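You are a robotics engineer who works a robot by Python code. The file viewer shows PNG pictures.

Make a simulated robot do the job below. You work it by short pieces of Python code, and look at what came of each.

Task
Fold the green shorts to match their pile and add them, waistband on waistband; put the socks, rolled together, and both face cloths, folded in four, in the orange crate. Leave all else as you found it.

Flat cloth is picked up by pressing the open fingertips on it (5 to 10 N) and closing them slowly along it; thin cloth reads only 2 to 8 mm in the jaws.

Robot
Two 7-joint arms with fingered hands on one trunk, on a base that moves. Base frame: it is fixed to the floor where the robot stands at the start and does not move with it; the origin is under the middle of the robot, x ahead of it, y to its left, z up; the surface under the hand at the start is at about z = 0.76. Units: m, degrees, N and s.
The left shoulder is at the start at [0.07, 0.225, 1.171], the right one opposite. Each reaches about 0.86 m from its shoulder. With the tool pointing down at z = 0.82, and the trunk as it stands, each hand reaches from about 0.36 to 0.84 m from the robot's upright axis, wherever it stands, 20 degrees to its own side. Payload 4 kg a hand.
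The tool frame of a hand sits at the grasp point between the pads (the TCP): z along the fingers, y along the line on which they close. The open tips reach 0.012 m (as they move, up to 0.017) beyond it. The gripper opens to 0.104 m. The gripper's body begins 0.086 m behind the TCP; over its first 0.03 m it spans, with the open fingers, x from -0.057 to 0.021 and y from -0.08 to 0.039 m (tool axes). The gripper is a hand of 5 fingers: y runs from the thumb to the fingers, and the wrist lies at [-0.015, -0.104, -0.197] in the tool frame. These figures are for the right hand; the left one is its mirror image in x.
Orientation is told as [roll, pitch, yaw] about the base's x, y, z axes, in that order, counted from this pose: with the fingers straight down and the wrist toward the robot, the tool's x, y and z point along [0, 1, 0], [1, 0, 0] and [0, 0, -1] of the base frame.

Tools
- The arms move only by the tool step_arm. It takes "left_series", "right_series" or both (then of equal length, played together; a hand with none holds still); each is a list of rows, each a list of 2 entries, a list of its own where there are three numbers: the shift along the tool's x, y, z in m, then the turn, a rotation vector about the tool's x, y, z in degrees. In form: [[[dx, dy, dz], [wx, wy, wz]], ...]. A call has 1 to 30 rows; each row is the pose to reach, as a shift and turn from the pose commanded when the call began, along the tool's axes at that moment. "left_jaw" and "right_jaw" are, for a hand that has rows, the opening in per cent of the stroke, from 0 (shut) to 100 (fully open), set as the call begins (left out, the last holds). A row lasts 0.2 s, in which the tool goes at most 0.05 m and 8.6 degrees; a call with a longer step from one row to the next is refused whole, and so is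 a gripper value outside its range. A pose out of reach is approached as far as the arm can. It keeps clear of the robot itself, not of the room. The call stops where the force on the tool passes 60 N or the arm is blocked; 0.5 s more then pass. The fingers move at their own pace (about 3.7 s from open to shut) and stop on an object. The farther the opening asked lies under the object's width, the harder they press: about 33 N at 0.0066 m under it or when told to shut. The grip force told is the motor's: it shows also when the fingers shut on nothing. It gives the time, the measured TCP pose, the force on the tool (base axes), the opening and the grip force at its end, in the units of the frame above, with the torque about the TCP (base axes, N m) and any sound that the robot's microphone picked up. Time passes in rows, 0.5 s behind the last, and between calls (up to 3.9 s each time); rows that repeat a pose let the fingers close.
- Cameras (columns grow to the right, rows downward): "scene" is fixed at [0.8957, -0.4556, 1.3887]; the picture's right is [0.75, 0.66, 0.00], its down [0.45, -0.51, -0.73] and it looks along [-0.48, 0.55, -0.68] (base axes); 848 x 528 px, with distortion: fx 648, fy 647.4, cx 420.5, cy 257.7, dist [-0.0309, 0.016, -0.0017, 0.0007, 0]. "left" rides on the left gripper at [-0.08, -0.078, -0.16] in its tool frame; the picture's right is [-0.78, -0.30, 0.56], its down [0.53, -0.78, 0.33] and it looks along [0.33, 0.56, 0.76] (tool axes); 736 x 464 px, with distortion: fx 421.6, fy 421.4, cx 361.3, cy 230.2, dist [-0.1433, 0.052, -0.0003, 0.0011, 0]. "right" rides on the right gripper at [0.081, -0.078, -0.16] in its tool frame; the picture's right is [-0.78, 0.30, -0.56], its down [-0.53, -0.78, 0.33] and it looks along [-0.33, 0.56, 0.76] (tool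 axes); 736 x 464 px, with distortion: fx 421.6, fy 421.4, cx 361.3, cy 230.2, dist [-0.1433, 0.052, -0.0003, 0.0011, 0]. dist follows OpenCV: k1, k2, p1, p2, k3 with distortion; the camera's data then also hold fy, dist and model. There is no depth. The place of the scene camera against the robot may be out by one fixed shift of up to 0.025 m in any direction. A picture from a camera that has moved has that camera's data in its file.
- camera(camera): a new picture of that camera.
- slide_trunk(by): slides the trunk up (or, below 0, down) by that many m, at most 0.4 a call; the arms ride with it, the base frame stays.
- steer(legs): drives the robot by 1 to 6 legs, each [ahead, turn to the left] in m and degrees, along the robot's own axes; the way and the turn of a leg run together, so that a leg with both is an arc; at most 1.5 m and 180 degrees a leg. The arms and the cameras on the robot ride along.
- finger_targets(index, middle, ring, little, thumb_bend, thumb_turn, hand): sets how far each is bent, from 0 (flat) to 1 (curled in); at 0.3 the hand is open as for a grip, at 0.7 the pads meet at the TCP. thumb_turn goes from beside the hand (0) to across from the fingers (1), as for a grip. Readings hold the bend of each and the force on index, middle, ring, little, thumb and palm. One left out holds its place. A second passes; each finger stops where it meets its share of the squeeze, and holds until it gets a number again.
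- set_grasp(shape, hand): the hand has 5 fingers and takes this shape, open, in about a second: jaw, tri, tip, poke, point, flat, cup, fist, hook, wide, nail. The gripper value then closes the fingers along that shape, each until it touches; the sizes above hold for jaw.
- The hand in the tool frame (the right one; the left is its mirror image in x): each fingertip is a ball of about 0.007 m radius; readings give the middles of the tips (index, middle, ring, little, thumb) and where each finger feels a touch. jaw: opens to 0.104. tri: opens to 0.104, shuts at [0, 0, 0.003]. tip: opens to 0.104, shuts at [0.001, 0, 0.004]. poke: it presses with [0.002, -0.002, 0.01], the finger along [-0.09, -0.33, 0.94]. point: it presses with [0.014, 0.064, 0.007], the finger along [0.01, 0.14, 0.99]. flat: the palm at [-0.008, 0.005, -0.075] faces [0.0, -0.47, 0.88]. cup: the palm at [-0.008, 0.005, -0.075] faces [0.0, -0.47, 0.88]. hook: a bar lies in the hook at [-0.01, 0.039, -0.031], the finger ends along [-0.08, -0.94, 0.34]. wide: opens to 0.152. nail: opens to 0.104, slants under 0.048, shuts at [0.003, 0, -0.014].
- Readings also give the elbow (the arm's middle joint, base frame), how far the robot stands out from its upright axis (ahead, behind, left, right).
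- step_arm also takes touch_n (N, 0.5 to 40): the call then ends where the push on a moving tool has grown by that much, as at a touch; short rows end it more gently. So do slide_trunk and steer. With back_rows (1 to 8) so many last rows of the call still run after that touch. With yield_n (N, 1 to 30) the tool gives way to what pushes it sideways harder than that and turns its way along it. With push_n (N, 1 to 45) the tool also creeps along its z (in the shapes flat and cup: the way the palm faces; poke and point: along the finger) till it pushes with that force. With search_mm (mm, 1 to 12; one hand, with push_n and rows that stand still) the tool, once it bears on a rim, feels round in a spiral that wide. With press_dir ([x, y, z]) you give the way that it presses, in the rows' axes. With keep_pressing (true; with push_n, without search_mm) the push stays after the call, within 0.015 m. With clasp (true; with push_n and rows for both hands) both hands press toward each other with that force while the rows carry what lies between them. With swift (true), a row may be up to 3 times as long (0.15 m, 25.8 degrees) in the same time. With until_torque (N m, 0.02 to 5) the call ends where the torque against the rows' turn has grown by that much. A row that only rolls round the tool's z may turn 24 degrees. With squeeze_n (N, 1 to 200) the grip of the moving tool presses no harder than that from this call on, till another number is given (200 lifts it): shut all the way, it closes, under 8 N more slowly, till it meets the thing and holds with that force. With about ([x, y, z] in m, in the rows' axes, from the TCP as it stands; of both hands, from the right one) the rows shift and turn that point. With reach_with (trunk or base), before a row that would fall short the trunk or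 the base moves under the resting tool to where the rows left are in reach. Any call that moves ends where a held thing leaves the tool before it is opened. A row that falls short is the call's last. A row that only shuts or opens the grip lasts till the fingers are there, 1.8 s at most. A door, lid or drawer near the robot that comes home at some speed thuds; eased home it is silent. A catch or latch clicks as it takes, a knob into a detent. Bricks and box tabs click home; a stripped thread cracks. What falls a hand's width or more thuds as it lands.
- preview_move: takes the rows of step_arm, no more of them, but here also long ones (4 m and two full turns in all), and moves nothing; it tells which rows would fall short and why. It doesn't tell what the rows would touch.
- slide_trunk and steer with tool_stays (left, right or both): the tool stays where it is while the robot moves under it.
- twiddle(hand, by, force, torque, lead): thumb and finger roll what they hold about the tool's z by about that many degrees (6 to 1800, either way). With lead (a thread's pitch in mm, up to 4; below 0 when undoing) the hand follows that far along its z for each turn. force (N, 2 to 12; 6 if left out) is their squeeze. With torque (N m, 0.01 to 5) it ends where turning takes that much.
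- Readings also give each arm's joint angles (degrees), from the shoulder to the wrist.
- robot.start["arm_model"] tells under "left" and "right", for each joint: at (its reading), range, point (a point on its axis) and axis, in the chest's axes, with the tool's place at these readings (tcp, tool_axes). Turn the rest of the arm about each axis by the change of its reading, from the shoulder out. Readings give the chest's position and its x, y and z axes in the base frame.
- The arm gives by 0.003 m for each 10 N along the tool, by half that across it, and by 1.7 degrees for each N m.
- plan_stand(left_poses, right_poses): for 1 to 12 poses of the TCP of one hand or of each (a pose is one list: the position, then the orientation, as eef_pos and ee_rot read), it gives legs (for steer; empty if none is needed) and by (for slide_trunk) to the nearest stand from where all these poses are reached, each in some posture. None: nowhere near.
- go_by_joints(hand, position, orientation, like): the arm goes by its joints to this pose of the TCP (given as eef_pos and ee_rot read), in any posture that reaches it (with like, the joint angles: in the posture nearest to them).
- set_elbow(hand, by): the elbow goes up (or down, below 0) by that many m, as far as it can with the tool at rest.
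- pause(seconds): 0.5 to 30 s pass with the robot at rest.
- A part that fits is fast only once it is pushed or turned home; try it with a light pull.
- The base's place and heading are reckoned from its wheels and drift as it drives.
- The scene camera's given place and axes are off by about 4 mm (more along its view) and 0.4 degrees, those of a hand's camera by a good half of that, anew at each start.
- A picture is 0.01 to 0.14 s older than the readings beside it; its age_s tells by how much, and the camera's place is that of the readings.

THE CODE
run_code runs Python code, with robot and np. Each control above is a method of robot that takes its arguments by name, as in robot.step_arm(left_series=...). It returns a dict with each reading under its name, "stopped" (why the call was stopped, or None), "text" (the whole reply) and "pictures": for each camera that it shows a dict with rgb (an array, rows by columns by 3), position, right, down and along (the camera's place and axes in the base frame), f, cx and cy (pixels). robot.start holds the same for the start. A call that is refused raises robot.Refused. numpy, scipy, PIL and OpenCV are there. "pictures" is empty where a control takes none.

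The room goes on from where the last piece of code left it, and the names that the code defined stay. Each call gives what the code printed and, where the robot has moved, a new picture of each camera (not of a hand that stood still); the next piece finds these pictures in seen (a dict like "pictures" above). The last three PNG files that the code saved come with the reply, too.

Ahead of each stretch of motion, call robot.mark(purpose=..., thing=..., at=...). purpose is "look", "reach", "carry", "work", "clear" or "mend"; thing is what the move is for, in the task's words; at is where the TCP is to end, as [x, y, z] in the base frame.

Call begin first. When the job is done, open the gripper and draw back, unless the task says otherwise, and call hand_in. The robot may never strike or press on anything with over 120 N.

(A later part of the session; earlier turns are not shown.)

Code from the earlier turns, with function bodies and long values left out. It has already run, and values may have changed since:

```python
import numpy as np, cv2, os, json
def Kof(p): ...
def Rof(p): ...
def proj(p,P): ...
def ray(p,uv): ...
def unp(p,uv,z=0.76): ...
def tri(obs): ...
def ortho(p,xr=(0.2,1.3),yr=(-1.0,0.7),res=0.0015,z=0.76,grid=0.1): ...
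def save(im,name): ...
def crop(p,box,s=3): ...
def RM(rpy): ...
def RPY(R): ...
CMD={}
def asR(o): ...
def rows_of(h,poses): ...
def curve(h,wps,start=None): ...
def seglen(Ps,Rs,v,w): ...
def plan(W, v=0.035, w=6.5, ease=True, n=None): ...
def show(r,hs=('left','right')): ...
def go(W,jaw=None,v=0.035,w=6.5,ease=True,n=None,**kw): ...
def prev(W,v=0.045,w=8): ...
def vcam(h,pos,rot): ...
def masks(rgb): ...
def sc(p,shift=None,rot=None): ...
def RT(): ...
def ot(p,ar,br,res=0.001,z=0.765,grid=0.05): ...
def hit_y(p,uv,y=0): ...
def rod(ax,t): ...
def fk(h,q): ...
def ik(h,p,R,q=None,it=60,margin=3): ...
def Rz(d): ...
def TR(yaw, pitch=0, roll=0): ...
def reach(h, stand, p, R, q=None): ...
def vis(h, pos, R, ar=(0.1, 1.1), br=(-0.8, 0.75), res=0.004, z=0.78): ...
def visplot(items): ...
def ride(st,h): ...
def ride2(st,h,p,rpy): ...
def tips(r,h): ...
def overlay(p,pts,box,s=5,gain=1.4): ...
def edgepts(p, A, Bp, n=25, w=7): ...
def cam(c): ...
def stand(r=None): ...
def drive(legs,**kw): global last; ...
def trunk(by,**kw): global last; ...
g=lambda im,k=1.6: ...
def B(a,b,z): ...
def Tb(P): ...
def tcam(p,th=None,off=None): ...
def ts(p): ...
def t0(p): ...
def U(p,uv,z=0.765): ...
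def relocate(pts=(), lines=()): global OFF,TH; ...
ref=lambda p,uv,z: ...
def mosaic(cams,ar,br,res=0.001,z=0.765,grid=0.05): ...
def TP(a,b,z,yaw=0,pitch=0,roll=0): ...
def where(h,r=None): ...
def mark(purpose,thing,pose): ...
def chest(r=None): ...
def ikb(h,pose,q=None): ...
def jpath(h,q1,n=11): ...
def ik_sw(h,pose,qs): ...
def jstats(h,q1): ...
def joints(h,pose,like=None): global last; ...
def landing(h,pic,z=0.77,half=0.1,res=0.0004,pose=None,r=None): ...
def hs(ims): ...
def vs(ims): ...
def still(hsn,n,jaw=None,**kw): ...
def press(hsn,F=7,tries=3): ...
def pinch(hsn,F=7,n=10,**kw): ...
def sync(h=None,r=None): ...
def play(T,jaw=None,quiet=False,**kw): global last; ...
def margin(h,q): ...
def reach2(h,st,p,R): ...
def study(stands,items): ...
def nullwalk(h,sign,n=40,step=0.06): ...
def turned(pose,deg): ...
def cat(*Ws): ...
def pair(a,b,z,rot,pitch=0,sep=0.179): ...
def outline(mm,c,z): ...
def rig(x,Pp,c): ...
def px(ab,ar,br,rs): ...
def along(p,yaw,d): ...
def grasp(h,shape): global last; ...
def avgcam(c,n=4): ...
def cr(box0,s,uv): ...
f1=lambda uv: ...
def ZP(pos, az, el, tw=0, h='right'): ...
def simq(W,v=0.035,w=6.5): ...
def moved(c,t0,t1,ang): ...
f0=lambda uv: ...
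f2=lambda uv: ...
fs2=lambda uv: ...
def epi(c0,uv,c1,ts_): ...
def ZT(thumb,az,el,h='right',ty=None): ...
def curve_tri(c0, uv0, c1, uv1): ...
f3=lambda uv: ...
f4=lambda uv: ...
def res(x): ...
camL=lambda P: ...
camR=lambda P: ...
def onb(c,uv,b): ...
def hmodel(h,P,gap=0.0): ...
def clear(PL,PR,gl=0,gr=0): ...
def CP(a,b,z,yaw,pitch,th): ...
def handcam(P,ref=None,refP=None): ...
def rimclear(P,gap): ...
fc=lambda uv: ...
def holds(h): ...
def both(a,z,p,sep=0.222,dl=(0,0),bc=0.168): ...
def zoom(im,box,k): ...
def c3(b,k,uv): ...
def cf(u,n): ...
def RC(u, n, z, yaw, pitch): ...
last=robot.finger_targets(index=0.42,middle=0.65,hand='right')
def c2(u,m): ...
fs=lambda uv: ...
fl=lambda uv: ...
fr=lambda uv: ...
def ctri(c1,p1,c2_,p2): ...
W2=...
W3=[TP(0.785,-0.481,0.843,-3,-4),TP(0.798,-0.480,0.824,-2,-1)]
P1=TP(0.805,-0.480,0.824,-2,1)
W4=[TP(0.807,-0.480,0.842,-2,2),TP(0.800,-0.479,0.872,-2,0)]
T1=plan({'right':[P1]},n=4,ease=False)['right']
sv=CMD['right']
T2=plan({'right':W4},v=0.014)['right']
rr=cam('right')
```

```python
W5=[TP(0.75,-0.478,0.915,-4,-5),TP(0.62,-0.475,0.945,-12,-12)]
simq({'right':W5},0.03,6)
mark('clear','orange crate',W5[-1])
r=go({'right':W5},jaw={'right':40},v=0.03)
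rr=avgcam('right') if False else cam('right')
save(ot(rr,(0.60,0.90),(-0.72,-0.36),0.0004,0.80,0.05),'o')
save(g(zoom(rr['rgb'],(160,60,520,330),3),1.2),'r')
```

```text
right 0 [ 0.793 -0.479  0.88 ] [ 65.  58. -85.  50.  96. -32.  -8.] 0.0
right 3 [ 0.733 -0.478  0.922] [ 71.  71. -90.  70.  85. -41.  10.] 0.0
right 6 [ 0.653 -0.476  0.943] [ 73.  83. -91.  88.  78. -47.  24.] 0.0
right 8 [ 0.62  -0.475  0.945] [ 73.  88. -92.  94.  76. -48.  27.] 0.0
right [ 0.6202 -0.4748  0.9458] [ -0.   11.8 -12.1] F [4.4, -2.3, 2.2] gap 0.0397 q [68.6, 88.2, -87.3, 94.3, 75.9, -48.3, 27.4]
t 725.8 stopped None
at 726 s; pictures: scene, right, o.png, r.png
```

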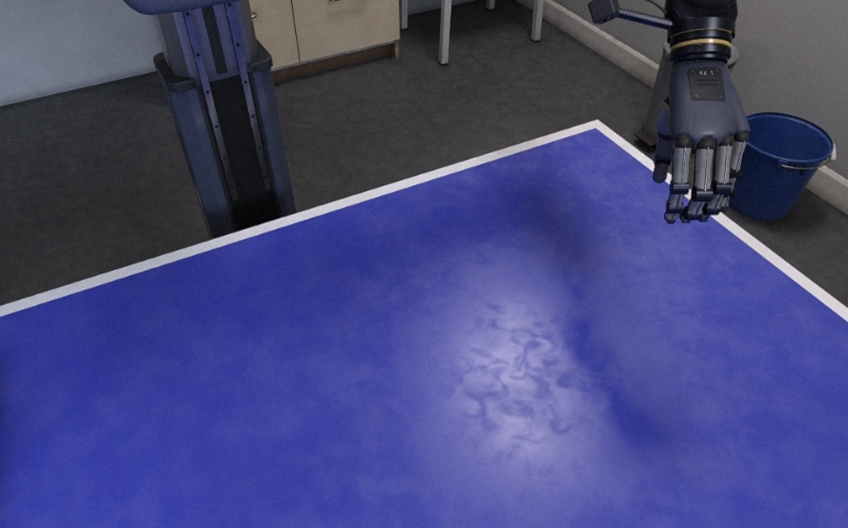

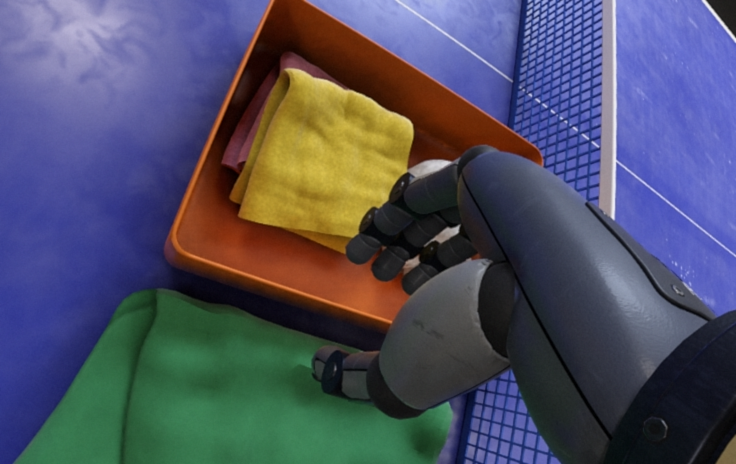

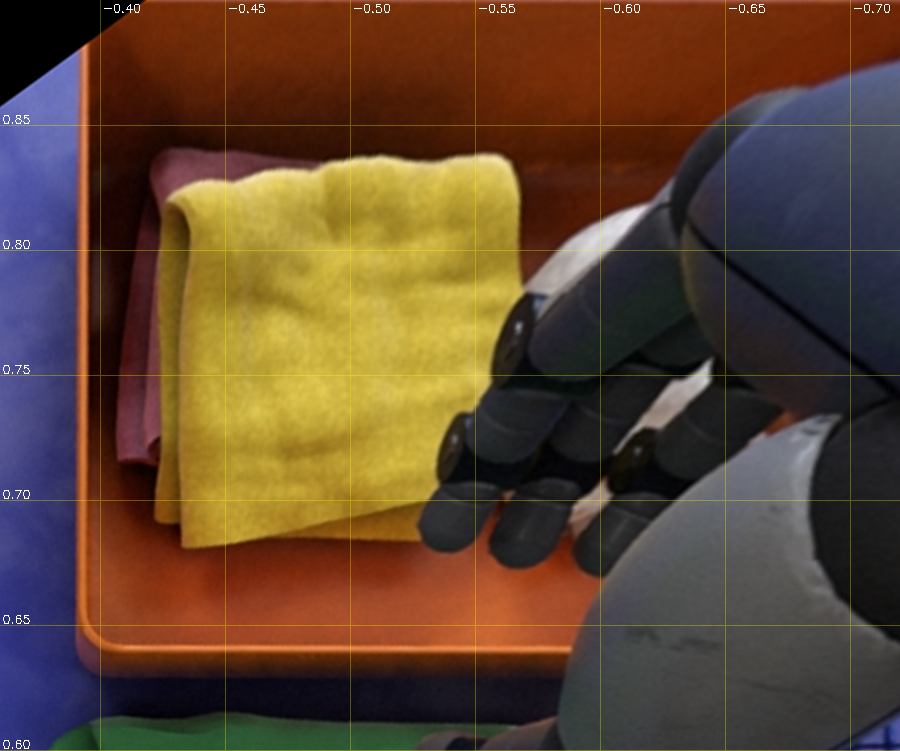

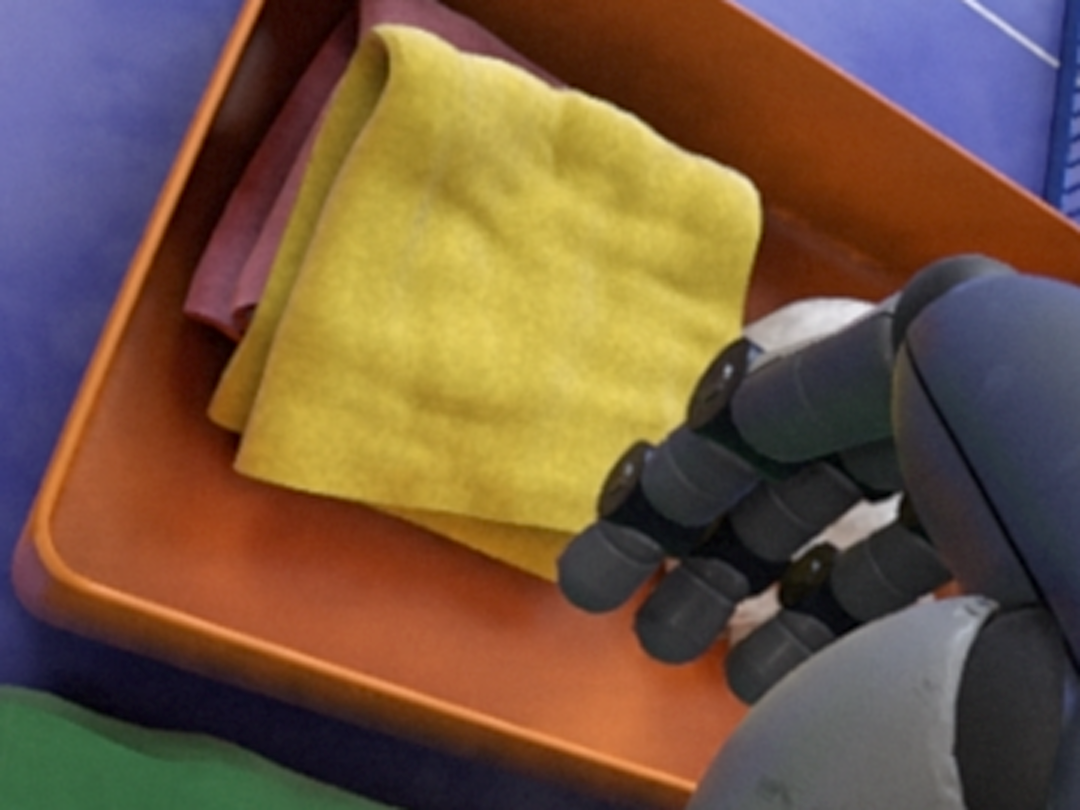

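```python
def camat(P,pic):
    p,R=P; q=dict(pic); q['position']=p+R@np.array([0.081,-0.078,-0.16])
    p0,R0=CMD['right']
    for k in ('right','down','along'): q[k]=R@R0.T@pic[k]
    return q
pts=np.array([B(0.675,-0.565,0.785),B(0.83,-0.565,0.82),B(0.68,-0.41,0.79),B(0.83,-0.41,0.80),B(0.69,-0.66,0.79)])
q0=np.array(last['right_joint angles'])
for P in [(0.60,-0.45,0.95,-25,-28),(0.57,-0.42,0.93,-30,-20),(0.58,-0.40,0.96,-40,-20),(0.55,-0.42,0.92,-20,-25),(0.62,-0.42,0.98,-45,-20),(0.56,-0.36,0.95,-40,-15),(0.58,-0.45,0.92,-35,-20)]:
    q=q0.copy()
    for ps_ in plan({'right':[TP(*P)]})['right']: q,e=ik_sw('right',ps_,q)
    print(P,proj(camat(TP(*P),rr),pts).round(0).tolist(),q.round(0),round(e,3))
```

```text
(0.6, -0.45, 0.95, -25, -28) [[422.0, 192.0], [466.0, 16.0], [253.0, 154.0], [286.0, -33.0], [509.0, 193.0]] [ 71.  82. -86.  90.  82. -68.  37.] 0.0
(0.57, -0.42, 0.93, -30, -20) [[435.0, 170.0], [456.0, -1.0], [272.0, 143.0], [285.0, -39.0], [514.0, 165.0]] [ 67.  89. -89. 106.  68. -60.  58.] 0.0
(0.58, -0.4, 0.96, -40, -20) [[419.0, 159.0], [414.0, -7.0], [266.0, 163.0], [248.0, -12.0], [491.0, 140.0]] [ 70.  87. -86. 110.  67. -69.  71.] 0.0
(0.55, -0.42, 0.92, -20, -25) [[474.0, 166.0], [527.0, -3.0], [316.0, 103.0], [362.0, -73.0], [554.0, 178.0]] [ 67.  89. -89. 104.  75. -59.  43.] 0.0
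(0.62, -0.42, 0.98, -45, -20) [[391.0, 191.0], [373.0, 27.0], [239.0, 217.0], [204.0, 43.0], [463.0, 162.0]] [ 73.  83. -84. 100.  70. -74.  69.] 0.0
(0.56, -0.36, 0.95, -40, -15) [[437.0, 151.0], [429.0, -2.0], [299.0, 150.0], [279.0, -12.0], [501.0, 135.0]] [ 68.  88. -88. 121.  56. -70.  85.] 0.0
(0.58, -0.45, 0.92, -35, -20) [[405.0, 164.0], [413.0, -24.0], [221.0, 152.0], [219.0, -48.0], [491.0, 151.0]] [ 67.  88. -89. 100.  70. -58.  58.] 0.0
at 726 s; pictures: none, as the robot has not moved
```

```python
P=TP(0.565,-0.385,0.94,-42,-19)
print(proj(camat(P,rr),pts).round(0).tolist())
simq({'right':[P]},0.03,5)
mark('clear','orange crate',P)
r=go({'right':[P]},jaw={'right':60},v=0.03,w=5)
rr=cam('right')
save(ot(rr,(0.60,0.90),(-0.72,-0.36),0.0004,0.80,0.05),'o')
save(g(zoom(rr['rgb'],(220,0,580,240),3),1.2),'r')
```

```text
[[433.0, 136.0], [423.0, -33.0], [280.0, 141.0], [254.0, -38.0], [503.0, 116.0]]
right 0 [ 0.618 -0.47   0.946] [ 69.  88. -87.  95.  75. -49.  30.] 0.0
right 3 [ 0.596 -0.436  0.943] [ 68.  89. -88. 104.  67. -56.  52.] 0.0
right 6 [ 0.573 -0.399  0.941] [ 68.  88. -88. 111.  63. -64.  72.] 0.0
right 8 [ 0.565 -0.385  0.94 ] [ 68.  88. -88. 114.  62. -68.  79.] 0.0
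right [ 0.5652 -0.3848  0.9399] [ -0.1  19.4 -41.9] F [0.8, -0.2, 0.9] gap 0.0632 q [66.5, 87.7, -86.4, 113.5, 62.9, -67.7, 77.9]
t 727.8 stopped None
at 728 s; pictures: scene, right, o.png, r.png
```

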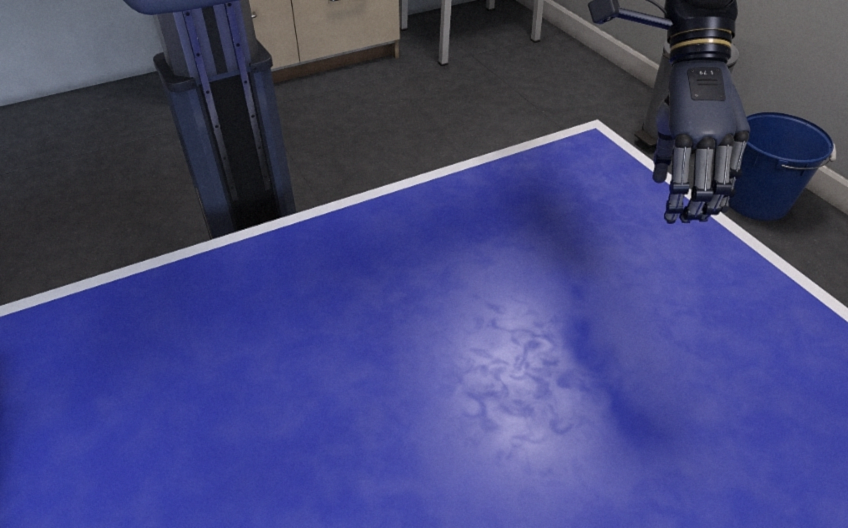

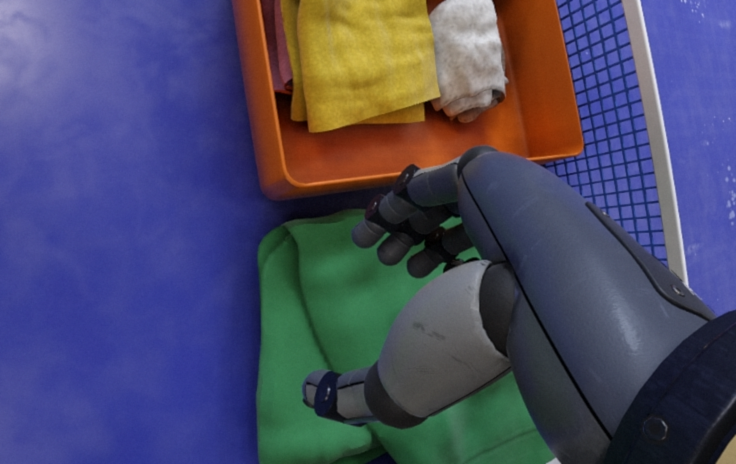

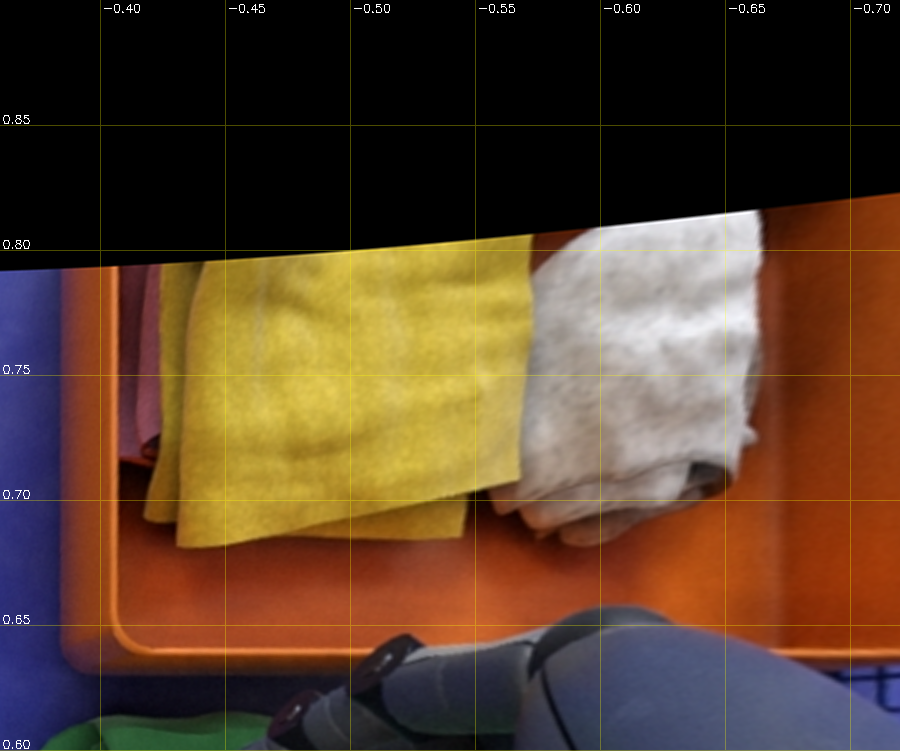

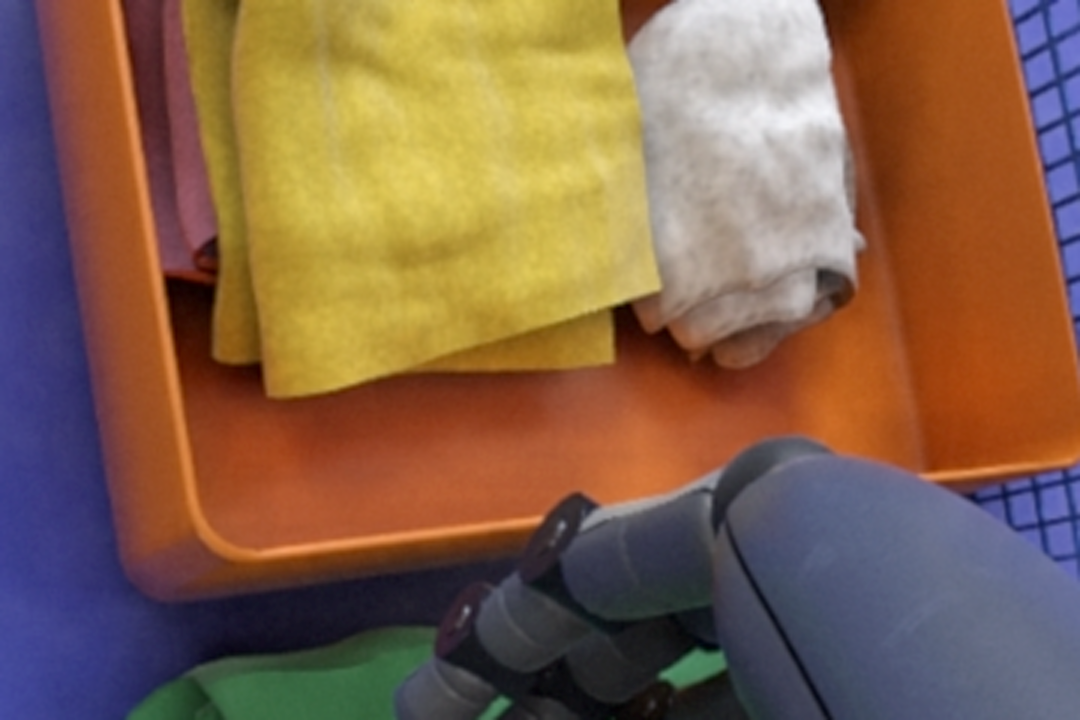

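```python
P=TP(0.585,-0.225,0.975,-45,-14)
simq({'right':[P]},0.035,5)
r=prev({'right':[P]})
if 'fall short' not in r['text']:
    mark('clear','green shorts',P)
    r=go({'right':[P]},jaw={'right':85},v=0.035,w=5)
rr=cam('right'); save(g(rr['rgb'],1.2),'r')
```

```text
right 0 [ 0.566 -0.374  0.942] [ 67.  87. -86. 115.  62. -69.  80.] 0.0
right 3 [ 0.577 -0.29   0.961] [ 69.  77. -85. 123.  57. -82.  97.] 0.0
right 6 [ 0.585 -0.225  0.975] [ 71.  66. -84. 126.  55. -92. 108.] 0.0
every row is in reach
right fingertips at the last pose, as now bent (base frame): [[0.513, -0.434, 0.961], [0.498, -0.442, 0.961], [0.483, -0.451, 0.965], [0.472, -0.46, 0.976], [0.475, -0.369, 0.981]]
right [ 0.5845 -0.2257  0.9743] [ -0.3  13.8 -45. ] F [1.3, -1.0, 1.4] gap 0.0891 q [75.0, 66.2, -88.9, 125.8, 55.7, -91.0, 108.9]
t 730.2 stopped None
at 730 s; pictures: scene, right, r.png
```

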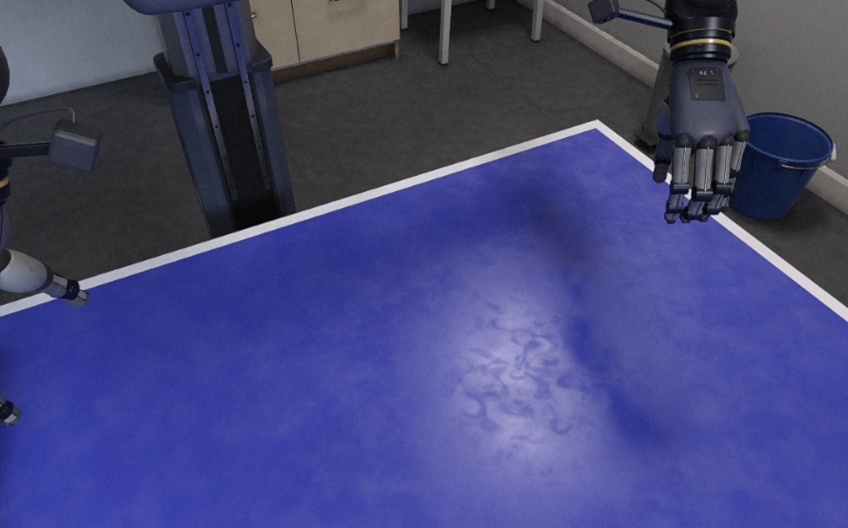

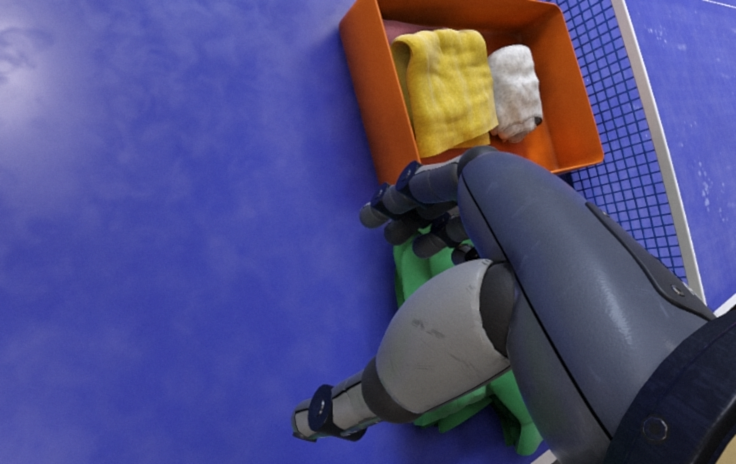

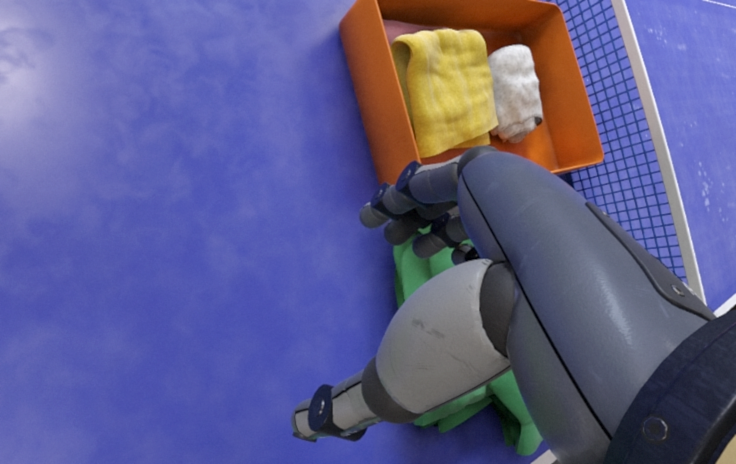

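Request:
hand_in()

```text
Handed in.
```

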